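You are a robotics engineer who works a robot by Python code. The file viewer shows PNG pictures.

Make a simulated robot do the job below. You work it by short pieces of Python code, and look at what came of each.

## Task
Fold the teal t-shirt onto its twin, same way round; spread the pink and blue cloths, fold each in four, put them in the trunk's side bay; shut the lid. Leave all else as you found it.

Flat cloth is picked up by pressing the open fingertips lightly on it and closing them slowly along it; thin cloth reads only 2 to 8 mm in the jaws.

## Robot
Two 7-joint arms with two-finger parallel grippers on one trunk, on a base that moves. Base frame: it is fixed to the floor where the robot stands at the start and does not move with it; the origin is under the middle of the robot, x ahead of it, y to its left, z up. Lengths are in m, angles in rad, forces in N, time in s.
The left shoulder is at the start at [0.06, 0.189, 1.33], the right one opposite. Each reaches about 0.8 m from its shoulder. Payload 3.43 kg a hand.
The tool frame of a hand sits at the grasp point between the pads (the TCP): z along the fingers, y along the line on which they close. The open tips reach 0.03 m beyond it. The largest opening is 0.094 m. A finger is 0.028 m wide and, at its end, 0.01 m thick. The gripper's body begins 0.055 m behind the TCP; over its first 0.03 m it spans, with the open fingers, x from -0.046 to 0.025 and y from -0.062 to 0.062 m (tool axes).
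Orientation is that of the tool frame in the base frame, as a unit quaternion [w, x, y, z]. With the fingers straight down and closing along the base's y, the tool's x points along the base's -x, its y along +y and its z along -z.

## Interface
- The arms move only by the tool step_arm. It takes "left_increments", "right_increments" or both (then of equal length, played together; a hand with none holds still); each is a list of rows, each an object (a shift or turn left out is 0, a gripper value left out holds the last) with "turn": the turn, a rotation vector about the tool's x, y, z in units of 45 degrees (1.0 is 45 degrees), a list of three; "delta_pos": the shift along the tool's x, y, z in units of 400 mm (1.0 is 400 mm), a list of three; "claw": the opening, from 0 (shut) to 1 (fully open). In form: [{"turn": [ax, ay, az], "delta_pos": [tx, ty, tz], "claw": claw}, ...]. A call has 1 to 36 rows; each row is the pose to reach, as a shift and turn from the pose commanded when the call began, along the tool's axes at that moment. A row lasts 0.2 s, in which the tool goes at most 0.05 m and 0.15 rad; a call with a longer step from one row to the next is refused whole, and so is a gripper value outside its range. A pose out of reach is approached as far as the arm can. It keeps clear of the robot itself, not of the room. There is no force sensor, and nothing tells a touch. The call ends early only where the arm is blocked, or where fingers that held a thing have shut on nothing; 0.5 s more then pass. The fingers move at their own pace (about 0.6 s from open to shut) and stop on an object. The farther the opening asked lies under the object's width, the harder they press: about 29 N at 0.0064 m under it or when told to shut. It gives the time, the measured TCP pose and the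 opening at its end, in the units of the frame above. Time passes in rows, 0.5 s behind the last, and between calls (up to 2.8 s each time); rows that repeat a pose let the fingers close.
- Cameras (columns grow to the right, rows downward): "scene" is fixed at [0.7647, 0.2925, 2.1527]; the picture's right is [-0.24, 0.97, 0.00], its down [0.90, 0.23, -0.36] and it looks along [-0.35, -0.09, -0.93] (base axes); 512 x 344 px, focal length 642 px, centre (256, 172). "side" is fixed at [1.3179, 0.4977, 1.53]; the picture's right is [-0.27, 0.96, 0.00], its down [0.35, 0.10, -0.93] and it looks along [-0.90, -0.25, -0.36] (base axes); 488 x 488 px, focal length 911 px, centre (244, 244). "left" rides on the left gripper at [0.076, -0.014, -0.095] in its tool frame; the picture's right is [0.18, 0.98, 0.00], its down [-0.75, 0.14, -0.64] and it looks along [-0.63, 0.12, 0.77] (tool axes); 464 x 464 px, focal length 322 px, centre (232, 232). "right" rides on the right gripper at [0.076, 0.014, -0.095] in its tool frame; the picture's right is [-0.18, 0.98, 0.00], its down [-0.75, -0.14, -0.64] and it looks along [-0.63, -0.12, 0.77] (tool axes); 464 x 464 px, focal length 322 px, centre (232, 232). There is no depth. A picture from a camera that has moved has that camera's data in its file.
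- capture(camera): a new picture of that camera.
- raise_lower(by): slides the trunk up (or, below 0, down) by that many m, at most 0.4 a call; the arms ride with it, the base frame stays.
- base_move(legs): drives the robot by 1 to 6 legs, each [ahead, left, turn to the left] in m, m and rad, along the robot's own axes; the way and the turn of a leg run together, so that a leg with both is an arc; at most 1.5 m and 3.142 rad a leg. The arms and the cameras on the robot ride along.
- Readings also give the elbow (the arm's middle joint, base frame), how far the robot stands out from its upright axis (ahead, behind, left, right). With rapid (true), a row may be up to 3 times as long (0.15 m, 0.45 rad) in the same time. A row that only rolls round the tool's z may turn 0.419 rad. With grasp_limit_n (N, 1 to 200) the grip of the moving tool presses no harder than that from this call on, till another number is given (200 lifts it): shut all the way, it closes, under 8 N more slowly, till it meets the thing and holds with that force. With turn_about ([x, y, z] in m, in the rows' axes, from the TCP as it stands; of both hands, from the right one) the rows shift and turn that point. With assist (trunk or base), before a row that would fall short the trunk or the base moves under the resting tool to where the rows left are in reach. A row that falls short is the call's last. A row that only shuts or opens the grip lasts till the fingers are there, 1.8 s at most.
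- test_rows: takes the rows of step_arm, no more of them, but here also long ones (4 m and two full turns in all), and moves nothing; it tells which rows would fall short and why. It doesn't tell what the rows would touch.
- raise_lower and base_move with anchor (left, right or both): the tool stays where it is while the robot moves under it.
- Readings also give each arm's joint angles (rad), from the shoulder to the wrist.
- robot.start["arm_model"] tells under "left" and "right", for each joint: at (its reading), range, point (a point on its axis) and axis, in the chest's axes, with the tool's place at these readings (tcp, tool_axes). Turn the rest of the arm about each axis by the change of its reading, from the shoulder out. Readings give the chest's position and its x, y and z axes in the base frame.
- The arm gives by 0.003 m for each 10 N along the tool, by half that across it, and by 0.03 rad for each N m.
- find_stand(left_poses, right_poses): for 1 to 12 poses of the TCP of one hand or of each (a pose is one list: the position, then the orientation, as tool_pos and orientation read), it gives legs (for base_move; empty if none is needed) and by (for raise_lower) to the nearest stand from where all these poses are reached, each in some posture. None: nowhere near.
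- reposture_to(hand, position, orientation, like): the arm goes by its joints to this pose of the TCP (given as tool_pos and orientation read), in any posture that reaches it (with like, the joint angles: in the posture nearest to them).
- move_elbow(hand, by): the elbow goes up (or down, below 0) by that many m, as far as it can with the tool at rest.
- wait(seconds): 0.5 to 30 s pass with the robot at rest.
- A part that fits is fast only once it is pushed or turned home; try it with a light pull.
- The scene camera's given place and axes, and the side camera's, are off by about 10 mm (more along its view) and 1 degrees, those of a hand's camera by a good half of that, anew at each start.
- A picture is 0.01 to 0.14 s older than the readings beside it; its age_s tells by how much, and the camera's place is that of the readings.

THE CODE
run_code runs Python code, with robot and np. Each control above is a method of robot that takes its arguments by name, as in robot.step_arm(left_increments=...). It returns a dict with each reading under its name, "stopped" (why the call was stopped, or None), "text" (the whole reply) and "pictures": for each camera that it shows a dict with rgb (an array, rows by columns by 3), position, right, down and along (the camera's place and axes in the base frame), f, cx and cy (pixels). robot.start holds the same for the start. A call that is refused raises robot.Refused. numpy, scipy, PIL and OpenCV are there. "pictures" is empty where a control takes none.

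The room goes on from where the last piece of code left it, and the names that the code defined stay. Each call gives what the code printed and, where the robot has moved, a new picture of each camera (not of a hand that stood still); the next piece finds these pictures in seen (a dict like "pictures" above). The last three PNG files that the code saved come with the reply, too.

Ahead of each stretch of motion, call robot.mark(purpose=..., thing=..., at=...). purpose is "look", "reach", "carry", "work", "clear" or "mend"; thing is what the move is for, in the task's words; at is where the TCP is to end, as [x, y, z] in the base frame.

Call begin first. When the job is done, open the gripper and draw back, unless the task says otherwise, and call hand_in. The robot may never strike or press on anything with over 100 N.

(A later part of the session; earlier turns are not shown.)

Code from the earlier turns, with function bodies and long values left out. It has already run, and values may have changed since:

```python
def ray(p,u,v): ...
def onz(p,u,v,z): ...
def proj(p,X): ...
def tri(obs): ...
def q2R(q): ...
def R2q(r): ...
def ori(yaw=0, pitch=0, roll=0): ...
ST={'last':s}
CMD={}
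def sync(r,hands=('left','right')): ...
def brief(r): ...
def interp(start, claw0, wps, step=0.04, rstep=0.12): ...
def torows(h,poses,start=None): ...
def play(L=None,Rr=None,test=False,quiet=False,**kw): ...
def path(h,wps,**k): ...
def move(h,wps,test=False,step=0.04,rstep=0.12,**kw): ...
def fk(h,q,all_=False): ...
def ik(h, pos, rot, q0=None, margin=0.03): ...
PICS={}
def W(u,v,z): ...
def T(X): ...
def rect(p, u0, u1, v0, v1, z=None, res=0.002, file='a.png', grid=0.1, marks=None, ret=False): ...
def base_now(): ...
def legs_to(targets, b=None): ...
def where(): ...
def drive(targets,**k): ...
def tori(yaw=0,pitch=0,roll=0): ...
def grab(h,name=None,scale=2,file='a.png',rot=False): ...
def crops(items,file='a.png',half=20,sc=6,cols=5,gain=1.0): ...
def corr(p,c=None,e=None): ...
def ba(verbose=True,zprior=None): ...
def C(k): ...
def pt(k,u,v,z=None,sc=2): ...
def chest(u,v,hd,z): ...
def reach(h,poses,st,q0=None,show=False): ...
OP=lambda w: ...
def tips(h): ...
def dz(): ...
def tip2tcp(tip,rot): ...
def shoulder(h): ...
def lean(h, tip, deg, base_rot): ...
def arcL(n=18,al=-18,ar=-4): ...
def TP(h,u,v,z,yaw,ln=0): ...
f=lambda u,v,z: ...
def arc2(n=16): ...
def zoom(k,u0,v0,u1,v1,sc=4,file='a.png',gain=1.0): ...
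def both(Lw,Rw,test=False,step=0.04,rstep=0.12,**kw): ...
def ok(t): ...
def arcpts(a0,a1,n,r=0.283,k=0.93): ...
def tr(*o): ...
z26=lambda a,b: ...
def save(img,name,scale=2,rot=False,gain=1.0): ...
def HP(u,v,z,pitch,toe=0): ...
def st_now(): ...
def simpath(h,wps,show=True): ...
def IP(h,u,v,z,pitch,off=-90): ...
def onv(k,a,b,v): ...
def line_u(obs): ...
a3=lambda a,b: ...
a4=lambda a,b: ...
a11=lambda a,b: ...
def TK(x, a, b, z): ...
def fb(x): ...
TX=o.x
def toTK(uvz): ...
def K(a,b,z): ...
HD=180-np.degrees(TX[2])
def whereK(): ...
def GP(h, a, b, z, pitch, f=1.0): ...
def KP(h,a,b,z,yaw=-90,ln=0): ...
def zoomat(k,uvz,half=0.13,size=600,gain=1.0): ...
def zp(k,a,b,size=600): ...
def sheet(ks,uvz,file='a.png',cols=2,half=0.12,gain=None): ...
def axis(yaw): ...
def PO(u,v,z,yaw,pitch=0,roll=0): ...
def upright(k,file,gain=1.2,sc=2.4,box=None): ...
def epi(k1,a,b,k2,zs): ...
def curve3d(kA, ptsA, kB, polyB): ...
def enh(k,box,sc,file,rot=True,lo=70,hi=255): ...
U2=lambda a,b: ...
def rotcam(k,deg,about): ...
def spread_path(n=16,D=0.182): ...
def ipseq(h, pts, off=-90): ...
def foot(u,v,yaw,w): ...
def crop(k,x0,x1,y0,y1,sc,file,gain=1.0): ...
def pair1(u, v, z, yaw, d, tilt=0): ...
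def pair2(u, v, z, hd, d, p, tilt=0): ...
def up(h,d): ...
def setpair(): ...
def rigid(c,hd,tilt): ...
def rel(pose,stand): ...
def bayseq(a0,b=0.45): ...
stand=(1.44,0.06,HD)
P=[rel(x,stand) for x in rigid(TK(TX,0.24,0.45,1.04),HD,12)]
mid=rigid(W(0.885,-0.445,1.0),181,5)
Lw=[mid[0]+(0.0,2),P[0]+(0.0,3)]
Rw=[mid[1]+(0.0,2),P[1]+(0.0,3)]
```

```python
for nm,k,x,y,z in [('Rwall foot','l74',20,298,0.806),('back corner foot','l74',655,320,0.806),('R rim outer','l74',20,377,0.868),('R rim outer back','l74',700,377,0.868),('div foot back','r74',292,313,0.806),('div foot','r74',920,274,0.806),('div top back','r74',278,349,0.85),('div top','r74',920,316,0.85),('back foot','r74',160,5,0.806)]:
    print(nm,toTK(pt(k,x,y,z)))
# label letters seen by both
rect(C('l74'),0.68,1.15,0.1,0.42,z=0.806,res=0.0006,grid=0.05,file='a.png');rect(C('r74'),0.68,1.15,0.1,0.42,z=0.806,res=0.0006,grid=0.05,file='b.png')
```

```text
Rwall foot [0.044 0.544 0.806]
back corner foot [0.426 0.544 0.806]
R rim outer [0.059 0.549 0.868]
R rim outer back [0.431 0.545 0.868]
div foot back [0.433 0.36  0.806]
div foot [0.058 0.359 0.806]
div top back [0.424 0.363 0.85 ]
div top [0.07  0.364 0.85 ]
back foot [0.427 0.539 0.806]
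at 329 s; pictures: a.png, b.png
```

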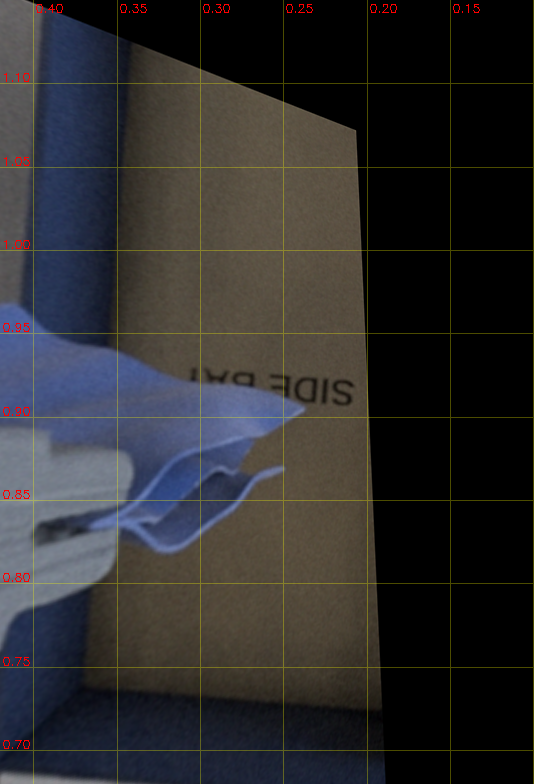

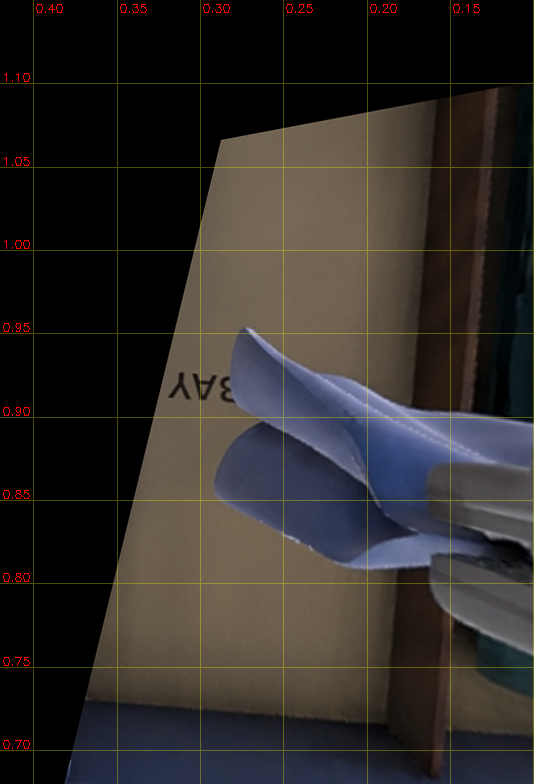

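```python
X,e=tr(('l74',313/2,382/2),('r74',640/2,100/2));print('near fold-side corner',toTK(X),e)
def bay(seq,b=0.451,c=0.0):
    P=[rigid(TK(TX,a,b,z),HD,t) for a,z,t,n in seq]
    return [p[0]+(c,s[3]) for p,s in zip(P,seq)],[p[1]+(c,s[3]) for p,s in zip(P,seq)]
seq=[(0.33,0.99,20,1),(0.368,0.925,24,3),(0.36,0.908,24,2),(0.325,0.897,24,3),(0.295,0.872,24,3),(0.268,0.845,24,3),(0.25,0.828,24,2)]
Lw,Rw=bay(seq)
if ok(both(Lw,Rw,test=True)):
    both(Lw[:4],Rw[:4]);whereK();grab('left','l75',file='a.png');grab('right','r75',file='b.png')
```

```text
near fold-side corner [0.198 0.506 0.924] [0.0015 0.0015]
left hand would fall short: row 6, 7, 8 (row 6: the arm is stretched; short by 0.021 m and 0.017 rad; another posture of the arm reaches the last pose; with assist the robot looks for a place from which the rows are in reach)
at 329 s; pictures: scene, side
```

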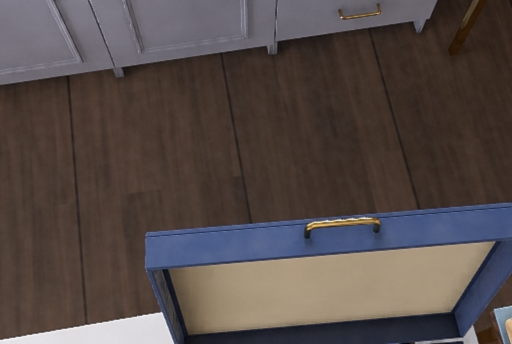

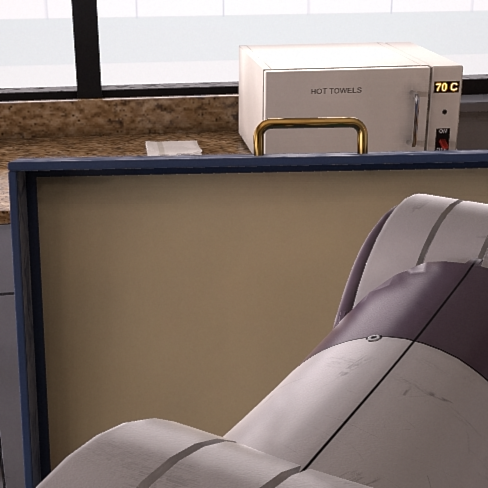

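```python
seq=[(0.32,0.99,25,1),(0.366,0.93,35,3),(0.36,0.912,35,2),(0.32,0.90,33,4),(0.292,0.875,30,3),(0.266,0.847,27,3),(0.248,0.828,23,2)]
Lw,Rw=bay(seq)
if ok(both(Lw,Rw,test=True)):
    both(Lw[:4],Rw[:4]);whereK();grab('left','l75',file='a.png');grab('right','r75',file='b.png')
```

```text
every row is in reach
t 332.3 stopped None base [1.2946, 0.6374, -2.815] chest z 1.2648
  left [0.6788, 0.5484, 0.922] [0.208, 0.771, -0.568, -0.198] grip 0.0024 q [-0.574, 1.215, 0.661, 0.382, -0.611, 0.405, -0.515] cmd [0.6789 0.5485 0.9213]
  right [0.6506, 0.6373, 0.926] [-0.114, 0.541, 0.79, -0.265] grip 0.0044 q [0.096, 0.78, 1.084, 0.66, 1.285, 0.187, -2.936] cmd [0.6499 0.6374 0.925 ]
base abh [-0.304  0.282] -0.8
left tip abz [0.323 0.407 0.897] 0.0024
right tip abz [0.319 0.494 0.901] 0.0044
at 333 s; pictures: scene, right, left, side, a.png, b.png
```

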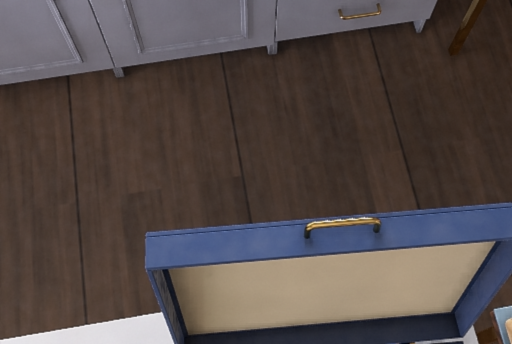

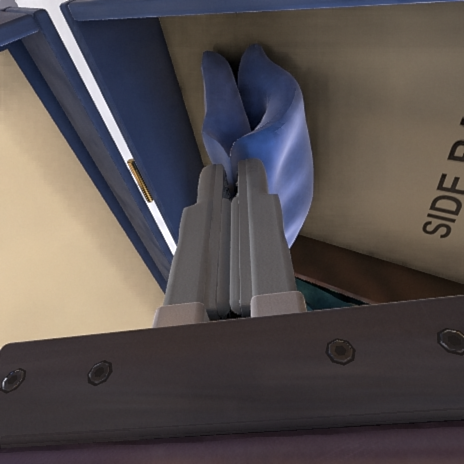

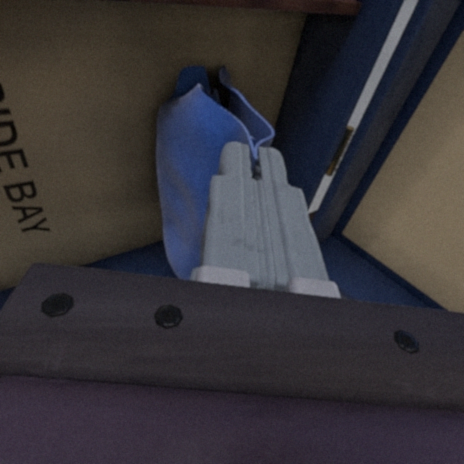

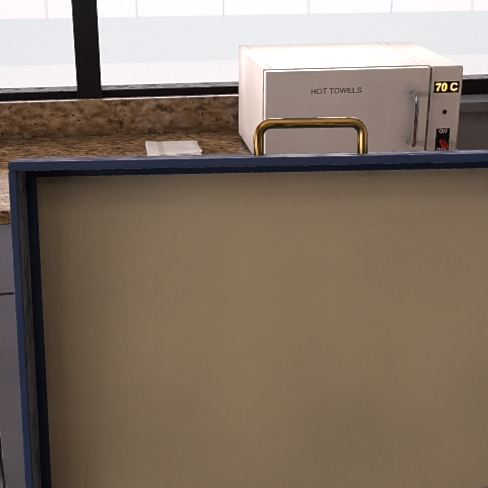

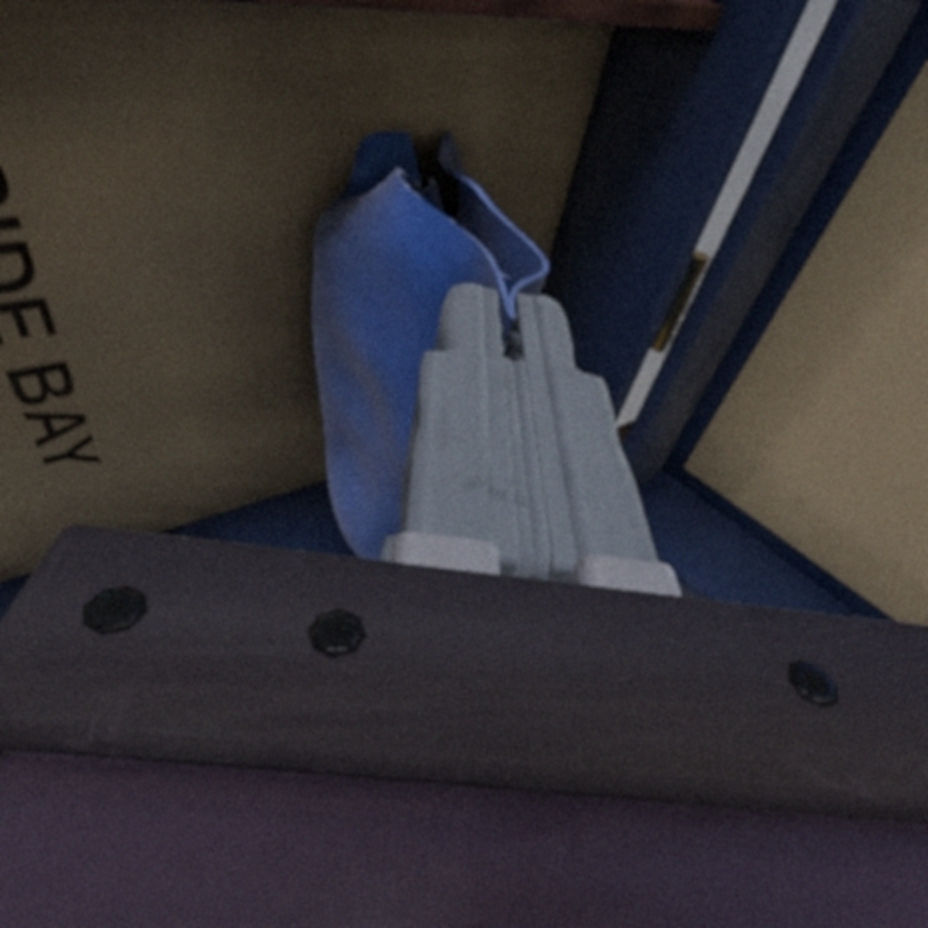

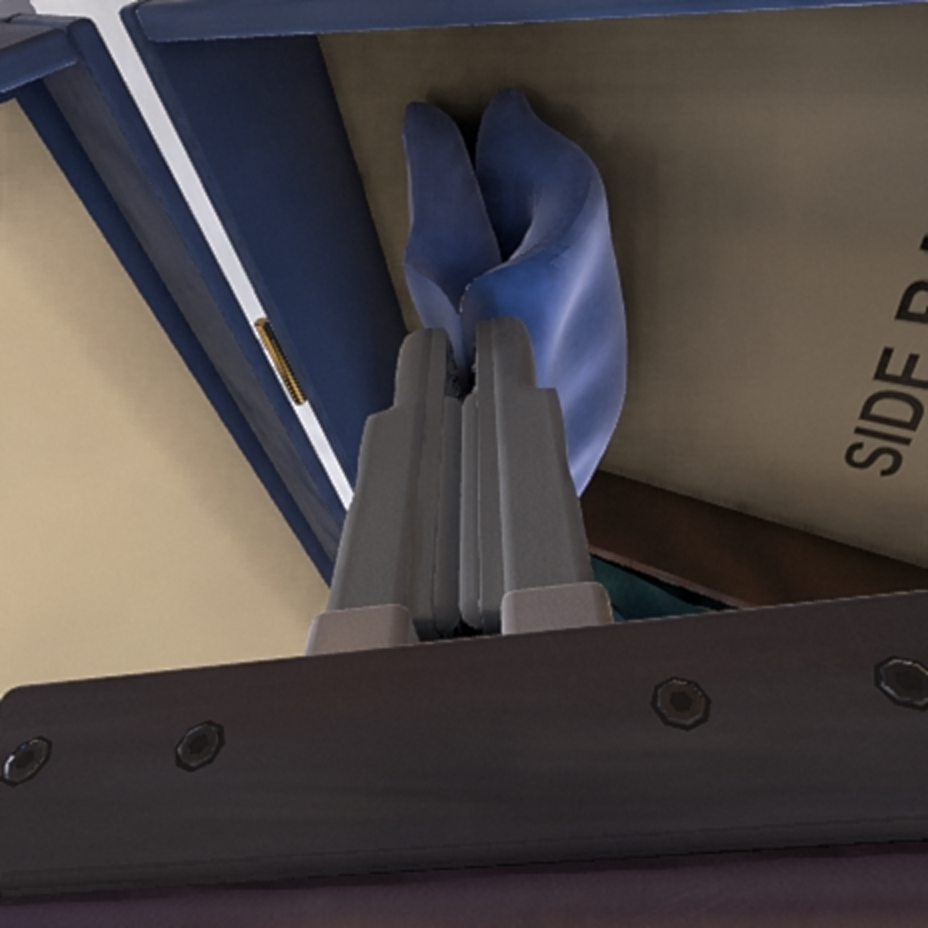

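```python
if ok(both(Lw[4:],Rw[4:],test=True)):
    both(Lw[4:],Rw[4:]);dz();whereK();grab('left','l76',file='a.png');grab('right','r76',file='b.png')
```

```text
every row is in reach
t 334.6 stopped None base [1.2946, 0.6373, -2.815] chest z 1.2598
  left [0.7431, 0.5706, 0.852] [0.138, 0.792, -0.575, -0.15] grip 0.0024 q [-0.614, 1.246, 0.681, 0.497, -0.45, 0.365, -0.576] cmd [0.743  0.5713 0.8514]
  right [0.7136, 0.6599, 0.8561] [-0.064, 0.557, 0.804, -0.197] grip 0.0044 q [0.108, 0.836, 1.164, 0.66, 1.058, 0.194, -2.724] cmd [0.7134 0.6599 0.8554]
give (measured-commanded) uvz mm: {'left': [-0.2, -0.7, 0.6], 'right': [0.2, -0.1, 0.7]} z 0.852 0.8561 grip 0.0024 0.0044
base abh [-0.304  0.282] -0.8
left tip abz [0.25  0.407 0.824] 0.0024
right tip abz [0.248 0.494 0.829] 0.0044
at 335 s; pictures: scene, right, left, side, a.png, b.png
```

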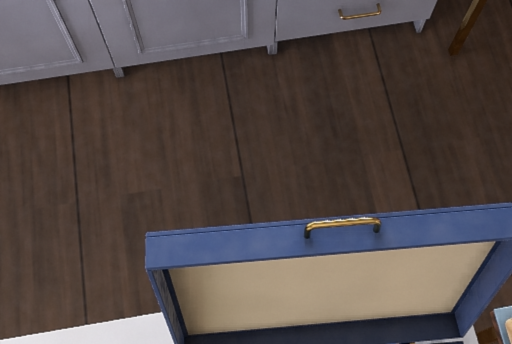

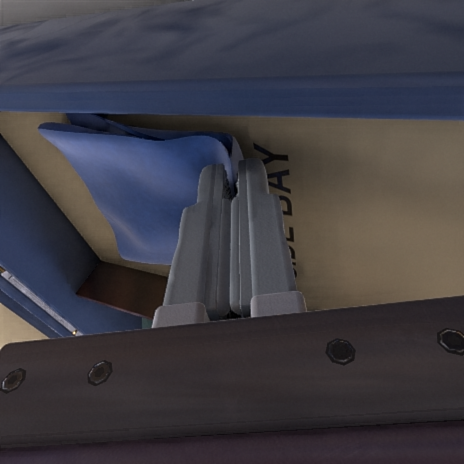

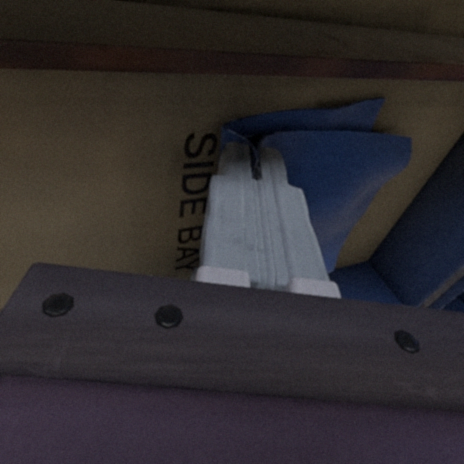

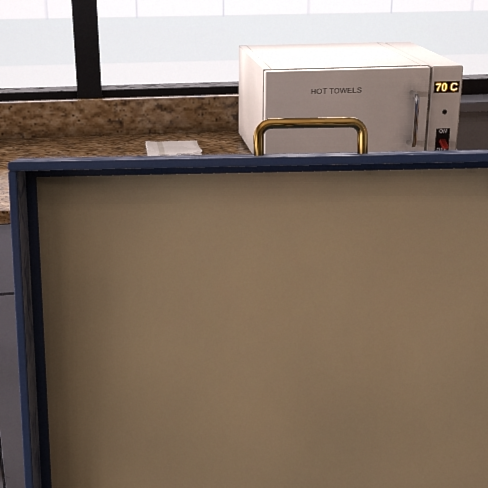

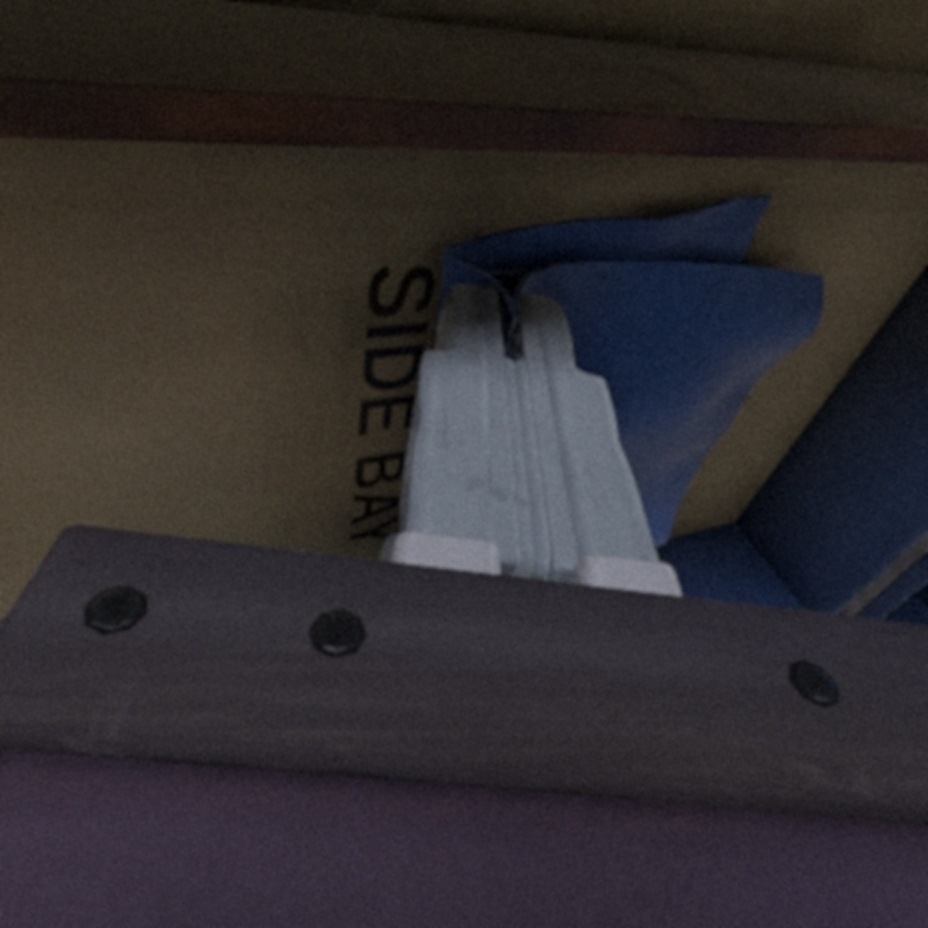

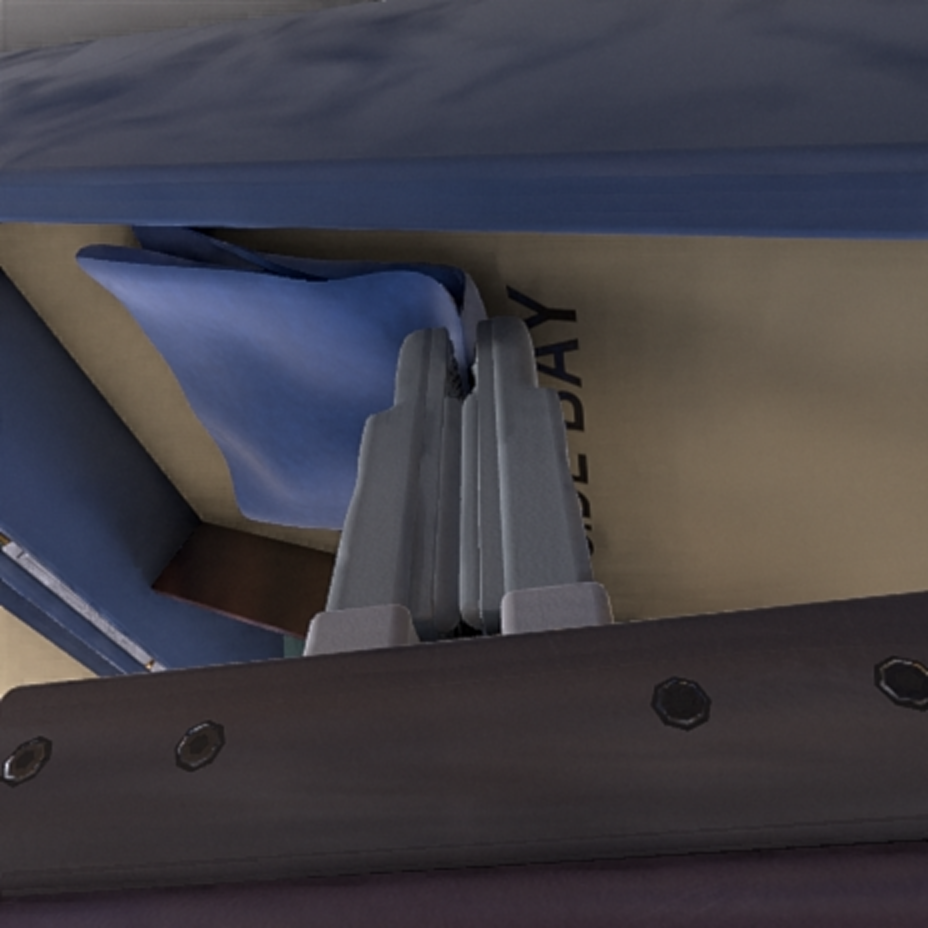

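```python
robot.mark(purpose='clear',thing='blue cloth',at=[float(x) for x in TK(TX,0.24,0.36,1.0)])
L1,R1=bay([(0.243,0.827,22,3),(0.222,0.834,15,2),(0.21,0.865,8,2)],c=OP(0.022))
L1+=[KP('left',0.24,0.365,0.965,-80,8)+(OP(0.036),)];R1+=[KP('right',0.22,0.50,0.965,70,6)+(OP(0.036),)]
if ok(both(L1,R1,test=True)):
    both(L1,R1);grab('left','l77',file=None);grab('right','r77',file=None)
    save(PICS['l77']['rgb'],'a.png',gain=1.5);save(PICS['r77']['rgb'],'b.png',gain=1.2)
```

```text
every row is in reach
t 337.5 stopped None base [1.2946, 0.6374, -2.815] chest z 1.2617
  left [0.7588, 0.5319, 0.9958] [0.024, 0.862, -0.502, -0.065] grip 0.0356 q [-0.496, 0.888, 0.565, 0.81, 0.003, 0.737, -0.892] cmd [0.7587 0.5325 0.9947]
  right [0.7318, 0.6676, 0.9953] [-0.024, 0.709, 0.704, -0.046] grip 0.036 q [0.042, 0.679, 0.539, 1.339, 0.002, 0.476, -1.278] cmd [0.7312 0.668  0.9948]
at 337 s; pictures: scene, right, left, side, a.png, b.png
```

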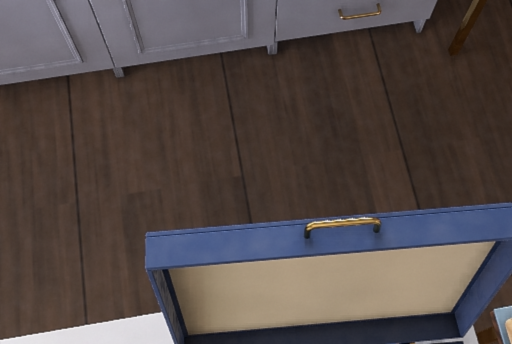

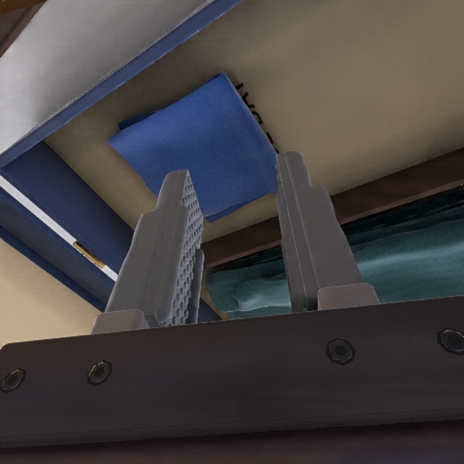

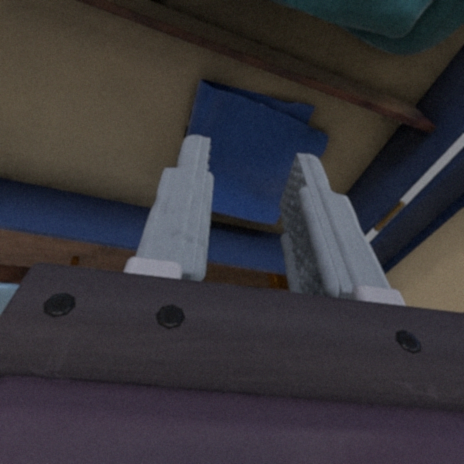

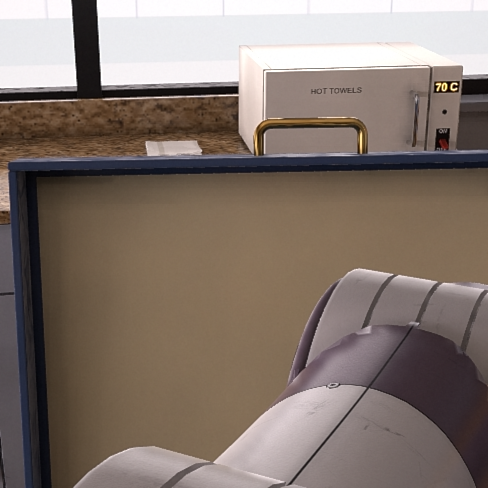

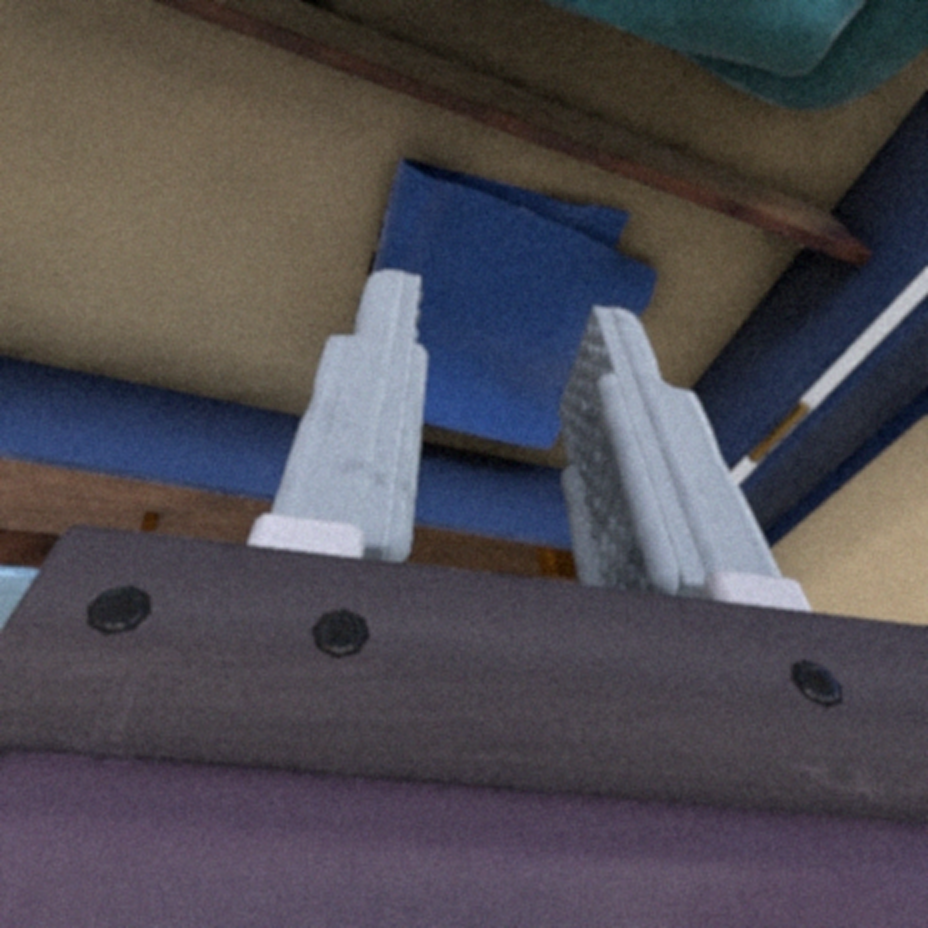

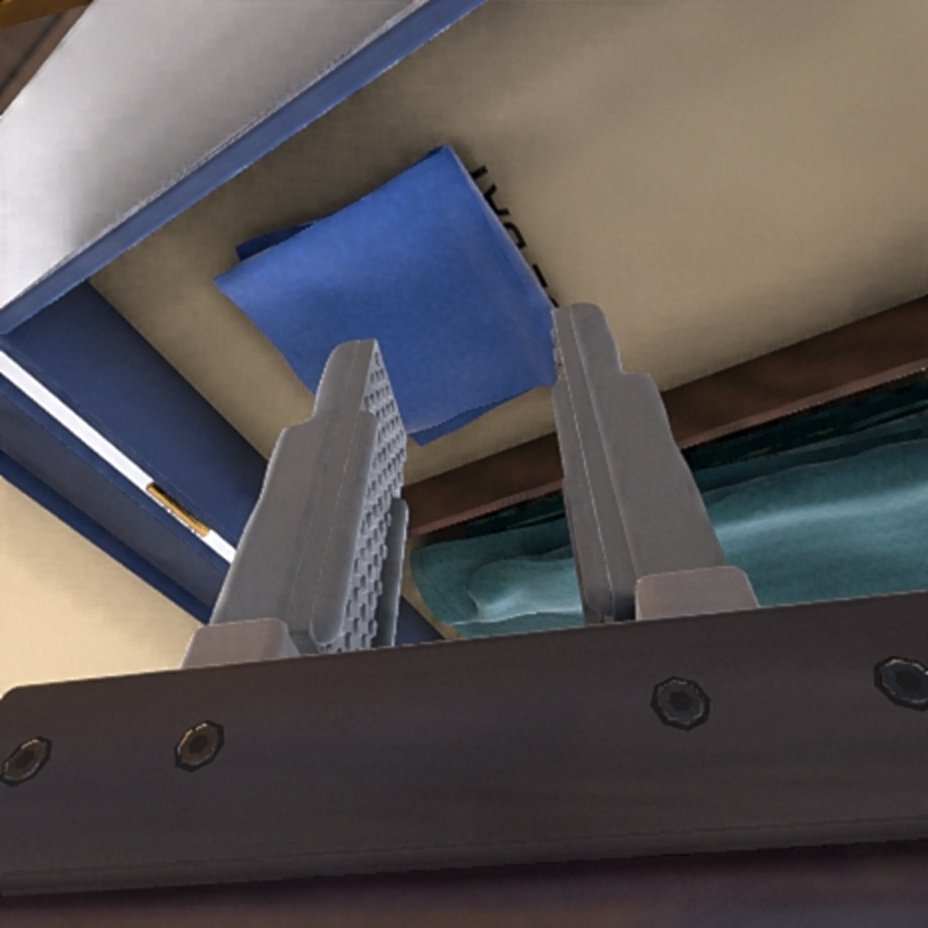

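```python
for nm,k,x,y,z in [('fold,left','l77',403,160,0.815),('bottom corner','l77',627,212,0.807),('top corner','l77',657,272,0.813),('fold,right','r77',445,145,0.815),('top far right','r77',216,279,0.822),('bottom far right','r77',237,248,0.81)]:
    print(nm,toTK(pt(k,x,y,z)))
print(toTK(tr(('l77',275,224),('r77',108,139.5))[0]))
rect(C('r53'),0.85,1.25,-1.02,-0.62,z=0.80,res=0.0005,grid=0.05,file='a.png');rect(C('l53'),0.85,1.25,-1.02,-0.62,z=0.80,res=0.0005,grid=0.05,file='b.png')
acc=np.mean([robot.capture(camera='left')['pictures']['left']['rgb'].astype(np.float32) for i in range(6)],0)
PICS['l77']['rgb']=acc.astype(np.uint8);crop('l77',170,350,60,240,5,'c.png',2.0)
```

```text
fold,left [0.227 0.386 0.815]
bottom corner [0.33  0.379 0.807]
top corner [0.357 0.398 0.813]
fold,right [0.238 0.515 0.815]
top far right [0.359 0.519 0.822]
bottom far right [0.347 0.523 0.81 ]
[0.359 0.519 0.818]
at 337 s; pictures: a.png, b.png, c.png
```

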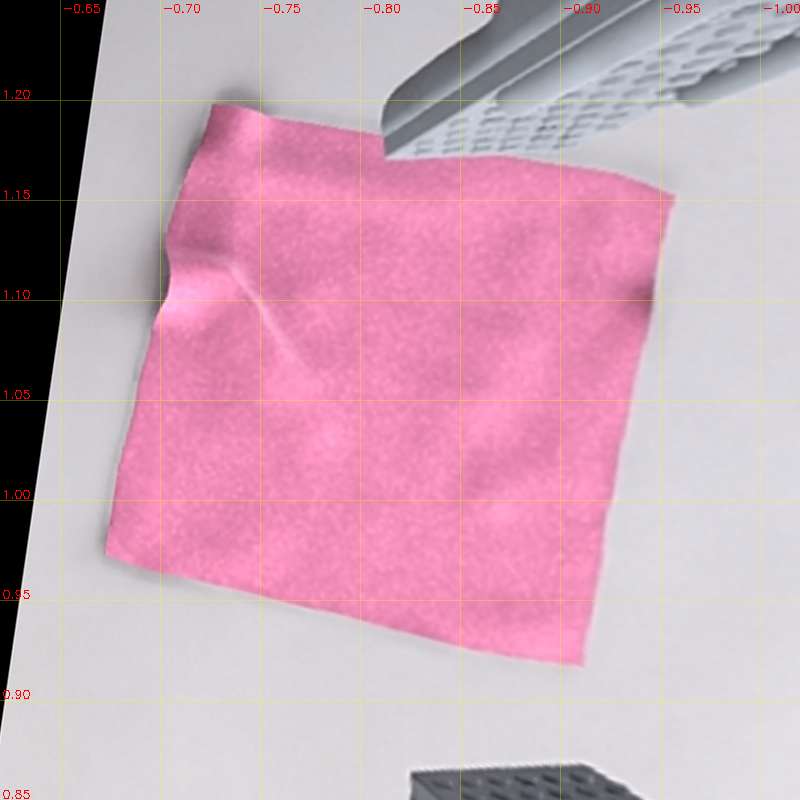

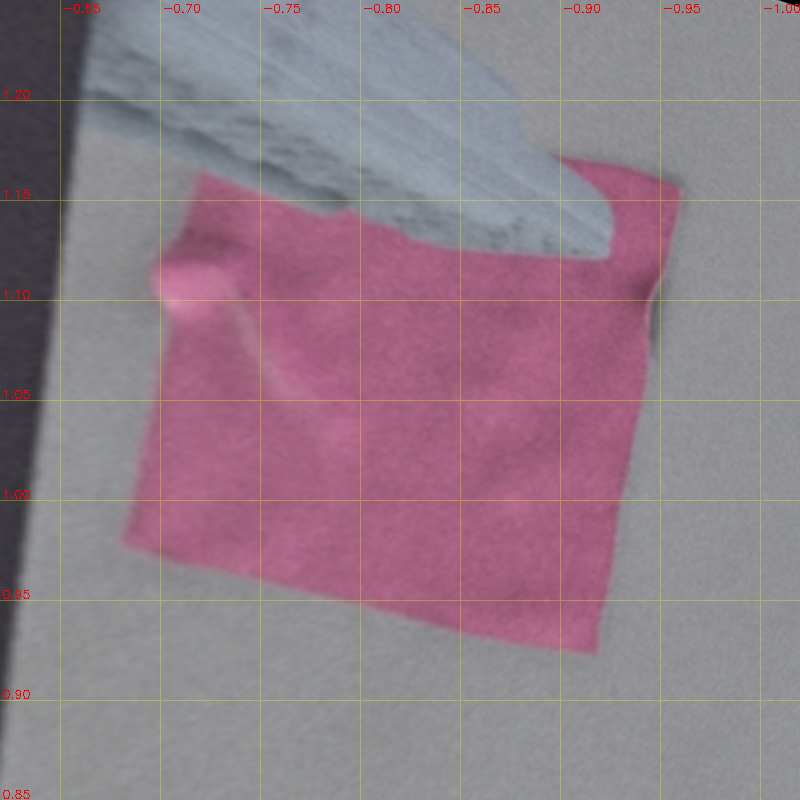

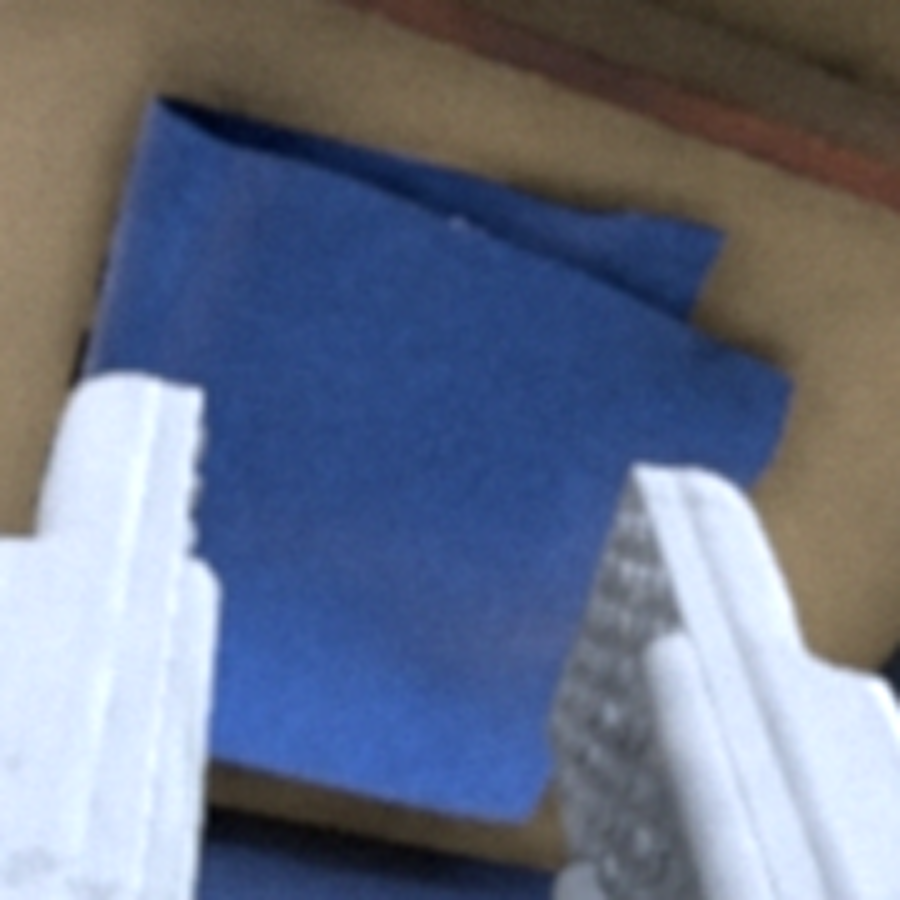

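```python
robot.mark(purpose='reach',thing='pink cloth, middles of two opposite edges',at=[float(x) for x in W(1.16,-0.84,0.827)])
Y=167.8;f=np.array([np.cos(np.radians(Y)),np.sin(np.radians(Y))]);l=np.array([-f[1],f[0]]);c0=np.array([1.0615,-0.818])
bs=c0-f*0.43+l*0.012;print(bs)
drive([(bs[0],bs[1],Y)])
pl=c0-f*0.106;pr=c0+f*0.106
Lw=[TP('left',*(c0-f*0.05+l*0.05),0.975,Y-45)+(OP(0.036),),TP('left',*pl,0.95,Y)+(OP(0.036),)]
Rw=[TP('right',*(c0+f*0.106-l*0.12),0.96,Y+35)+(OP(0.036),),TP('right',*pr,0.92,Y)+(OP(0.036),)]
if ok(both(Lw,Rw,test=True)):
    both(Lw,Rw,rstep=0.14);grab('left','l78',file=None);grab('right','r78',file=None)
    rect(C('l78'),0.85,1.25,-1.02,-0.62,z=0.80,res=0.0005,grid=0.05,file='a.png');rect(C('r78'),0.85,1.25,-1.02,-0.62,z=0.80,res=0.0005,grid=0.05,file='b.png')
```

```text
[ 1.47925294 -0.92059865]
[[-0.186  0.957 -0.119]]
None
base u,v,hd [ 1.49  -0.907] -191.1 chest z 1.2618
  left uvz [ 0.9761 -0.7323  0.9956] grip 0.0356
  right uvz [ 1.0208 -0.6007  0.9956] grip 0.036
every row is in reach
t 345.9 stopped None base [1.7303, -0.2197, -2.914] chest z 1.2618
  left [1.4072, -0.292, 0.9789] [0.001, 0.995, 0.102, -0.002] grip 0.0356 q [-0.611, 0.284, 0.995, 1.513, -0.014, 0.347, 0.602] cmd [ 1.4067 -0.2914  0.98  ]
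  right [1.199, -0.3365, 0.9501] [-0.001, 0.995, 0.105, 0.001] grip 0.036 q [-0.361, 1.096, 0.333, 0.925, -0.003, 0.789, 0.382] cmd [ 1.1993 -0.3351  0.95  ]
at 346 s; pictures: scene, right, left, side, a.png, b.png
```

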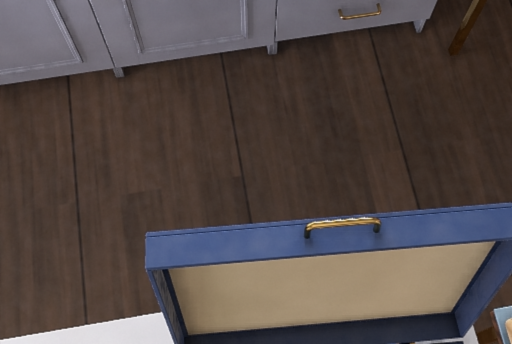

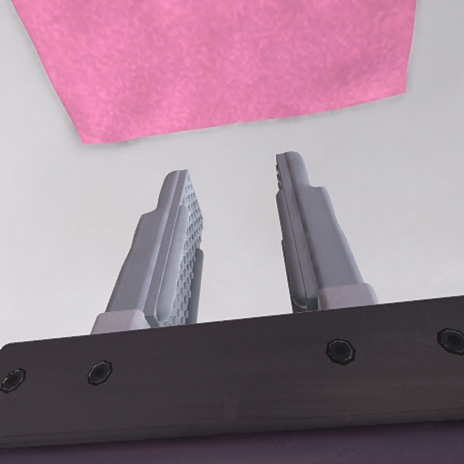

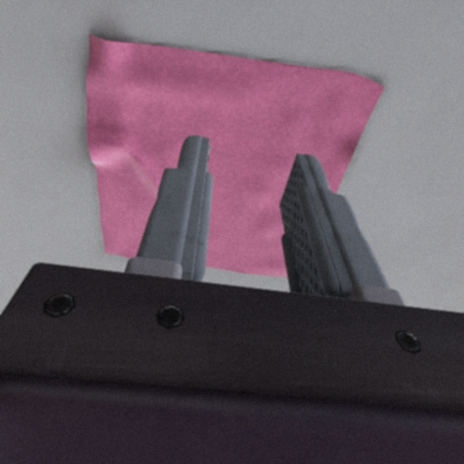

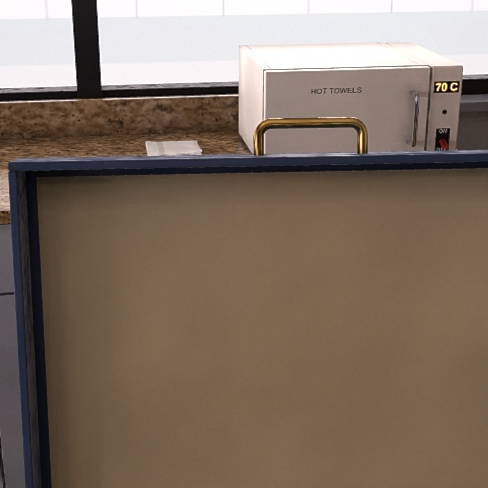

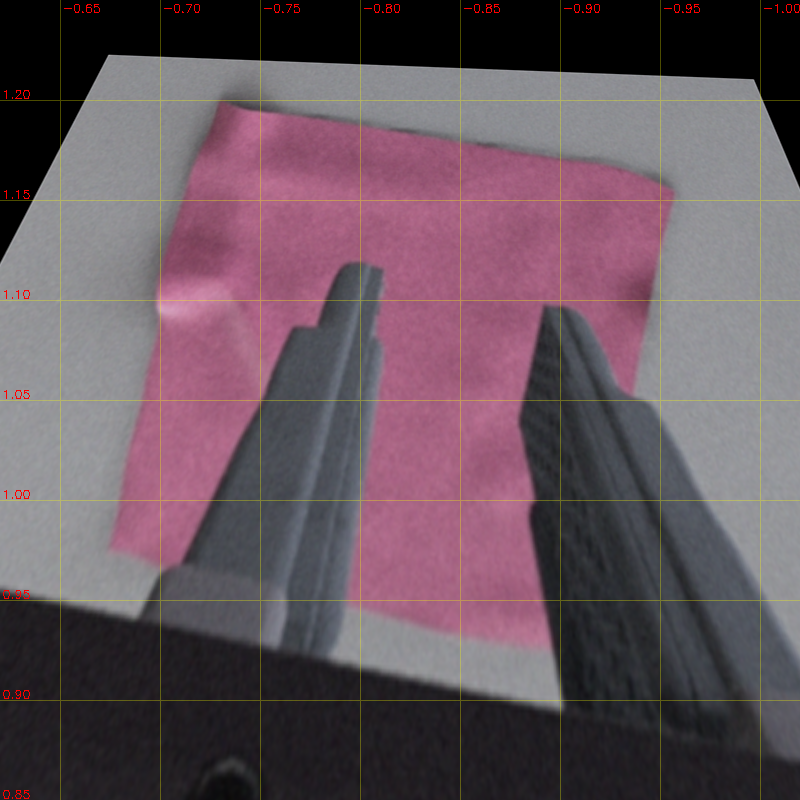

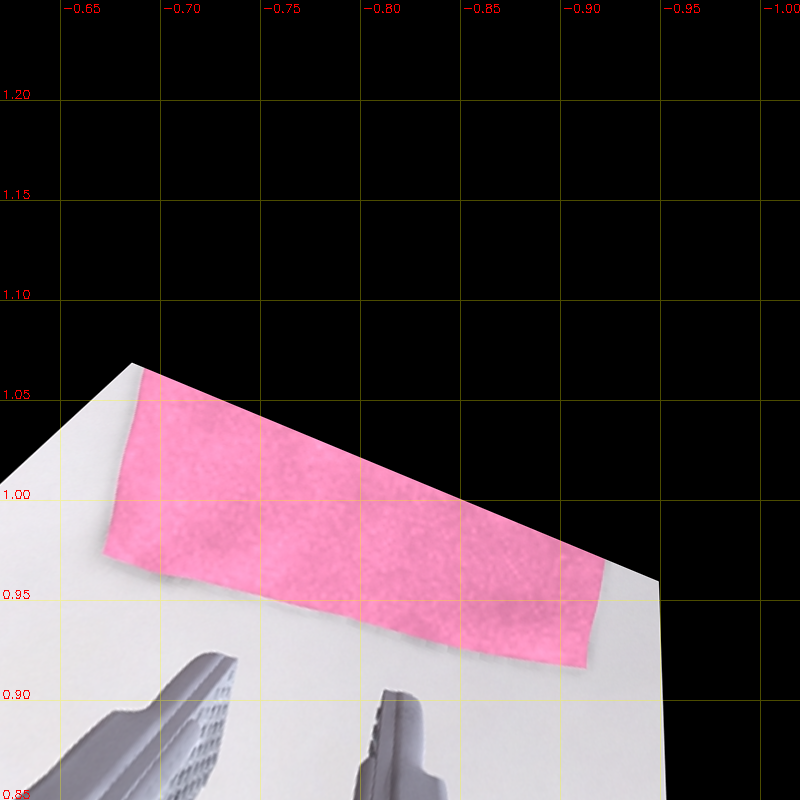

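```python
cL=np.array([1.1635,-0.834]);cR=np.array([0.9585,-0.7957]);zL=0.7966;zR=0.8008;Y=169.4;w=OP(0.036)
Lw=[TP('left',*cL,0.815,Y)+(w,2),TP('left',*cL,zL,Y)+(w,3)]
Rw=[TP('right',*cR,0.817,Y)+(w,2),TP('right',*cR,zR,Y)+(w,3)]
if ok(both(Lw,Rw,test=True)):
    both(Lw,Rw,quiet=True);dz()
    g={h:ST['last'][h+'_tool_pos'][2]-CMD[h][0][2] for h in CMD}
    zL-=np.clip(0.0012-g['left'],0,0.0012);zR-=np.clip(0.0012-g['right'],0,0.0012)
    both([TP('left',*cL,zL,Y)+(OP(0.034),1),TP('left',*cL,zL,Y)+(0.0,7)],[TP('right',*cR,zR,Y)+(OP(0.034),1),TP('right',*cR,zR,Y)+(0.0,7)])
    dz();grab('left','l79',file='a.png');grab('right','r79',file='b.png')
```

```text
every row is in reach
give (measured-commanded) uvz mm: {'left': [0.0, -0.6, 0.8], 'right': [-0.7, -0.5, 1.8]} z 0.8274 0.8326 grip 0.0356 0.036
t 350.9 stopped None base [1.7303, -0.2197, -2.914] chest z 1.2618
  left [1.4022, -0.2867, 0.8274] [0.0, 0.993, 0.117, 0.001] grip 0.0024 q [-0.618, 0.829, 1.009, 1.138, 0.0, 0.168, 0.623] cmd [ 1.4026 -0.2862  0.8262]
  right [1.1995, -0.3362, 0.8326] [0.002, 0.993, 0.116, -0.002] grip 0.0024 q [-0.361, 1.491, 0.25, 0.656, 0.0, 0.738, 0.356] cmd [ 1.1999 -0.335   0.8308]
give (measured-commanded) uvz mm: {'left': [-0.6, -0.3, 1.2], 'right': [-0.8, -1.0, 1.8]} z 0.8274 0.8326 grip 0.0024 0.0024
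at 351 s; pictures: scene, right, left, side, a.png, b.png
```

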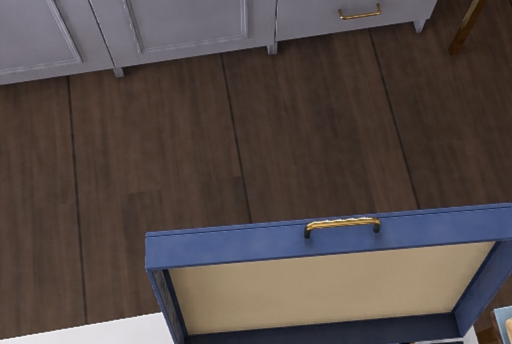

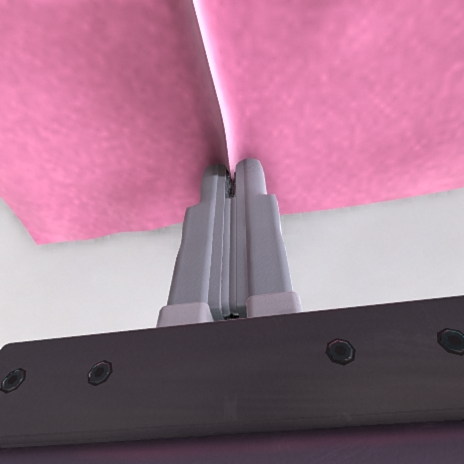

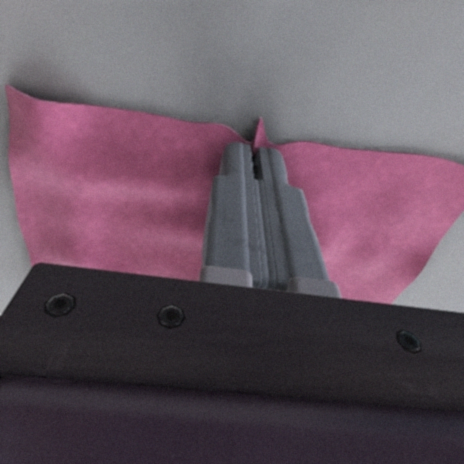

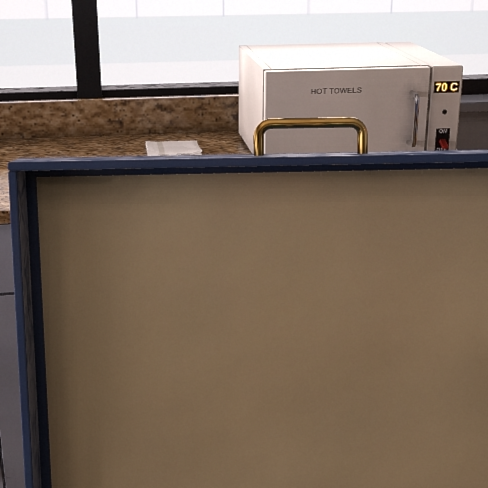

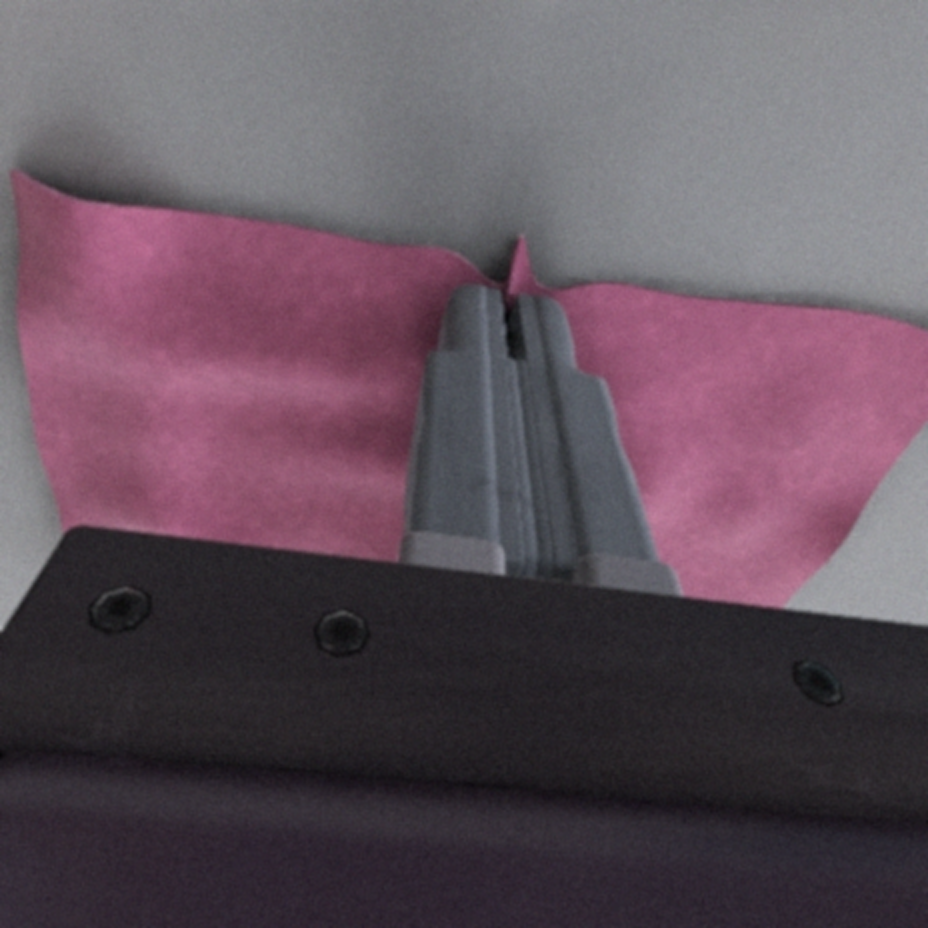

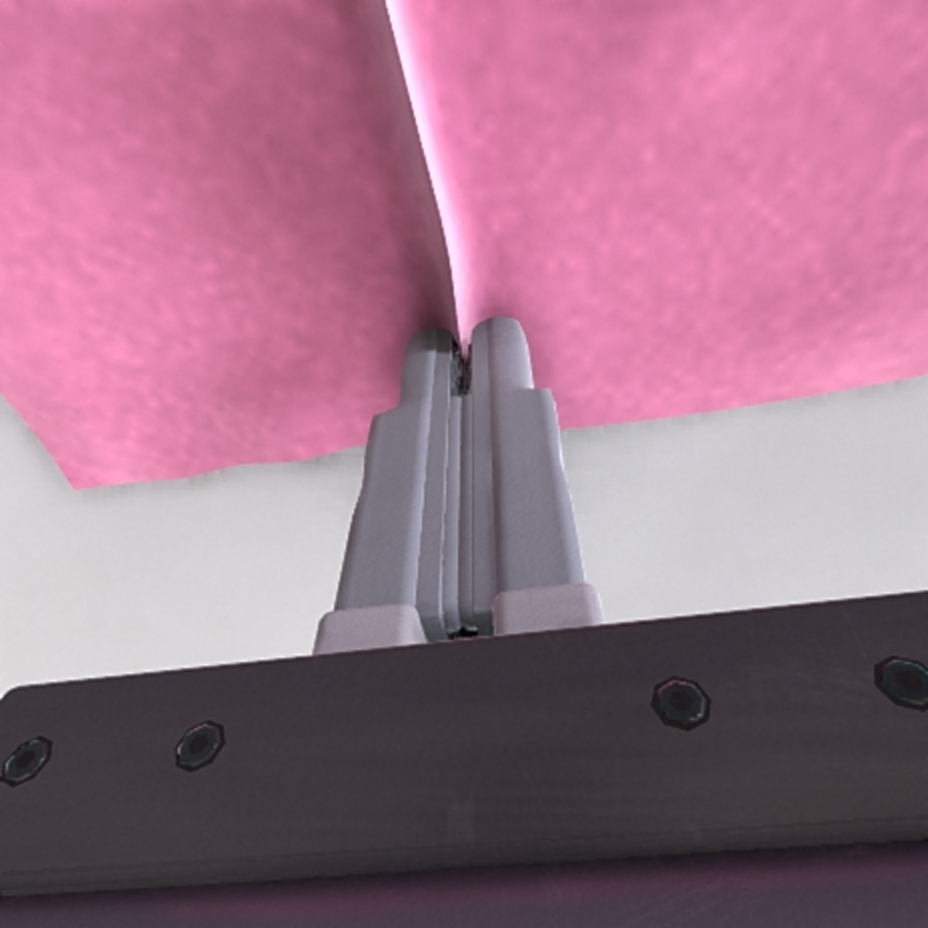

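```python
f=np.array([np.cos(np.radians(Y)),np.sin(np.radians(Y))]);l=np.array([-f[1],f[0]]);c0=(cL+cR)/2;D=np.linalg.norm(cL-cR)
robot.mark(purpose='work',thing='pink cloth: fold in half',at=[float(x) for x in W(*(c0-f*0.104-l*0.088),0.84)])
def seq1(seq):
    Lw=[];Rw=[]
    for s,z,t,c,n in seq:
        a,b=pair1(*(c0+l*s),z,Y,D,t);Lw.append(a+(OP(c),n));Rw.append(b+(OP(c),n))
    return Lw,Rw
Lw,Rw=seq1([(0.005,0.83,0,0,2),(0.033,0.89,0,0,3),(0.06,0.932,0,0,3),(0.052,0.909,0,0,2),(0.012,0.897,4,0,3),(-0.024,0.868,10,0,3),(-0.061,0.835,17,0,3),(-0.087,0.816,23,0,2)])
if ok(both(Lw,Rw,test=True)):
    both(Lw[:5],Rw[:5]);dz();grab('left','l80',file='a.png');grab('right','r80',file='b.png')
```

```text
every row is in reach
t 354.0 stopped None base [1.7303, -0.2197, -2.914] chest z 1.2611
  left [1.4049, -0.2962, 0.9219] [0.036, 0.993, 0.117, 0.004] grip 0.002 q [-0.63, 0.463, 1.054, 1.337, -0.178, 0.332, 0.806] cmd [ 1.405  -0.2959  0.9229]
  right [1.2025, -0.3452, 0.9269] [0.033, 0.993, 0.117, 0.003] grip 0.0024 q [-0.356, 1.14, 0.347, 0.902, 0.091, 0.728, 0.283] cmd [ 1.2022 -0.3446  0.9269]
give (measured-commanded) uvz mm: {'left': [-0.2, -0.3, -1.0], 'right': [0.0, -0.7, -0.0]} z 0.9219 0.9269 grip 0.002 0.0024
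at 354 s; pictures: scene, right, left, side, a.png, b.png
```

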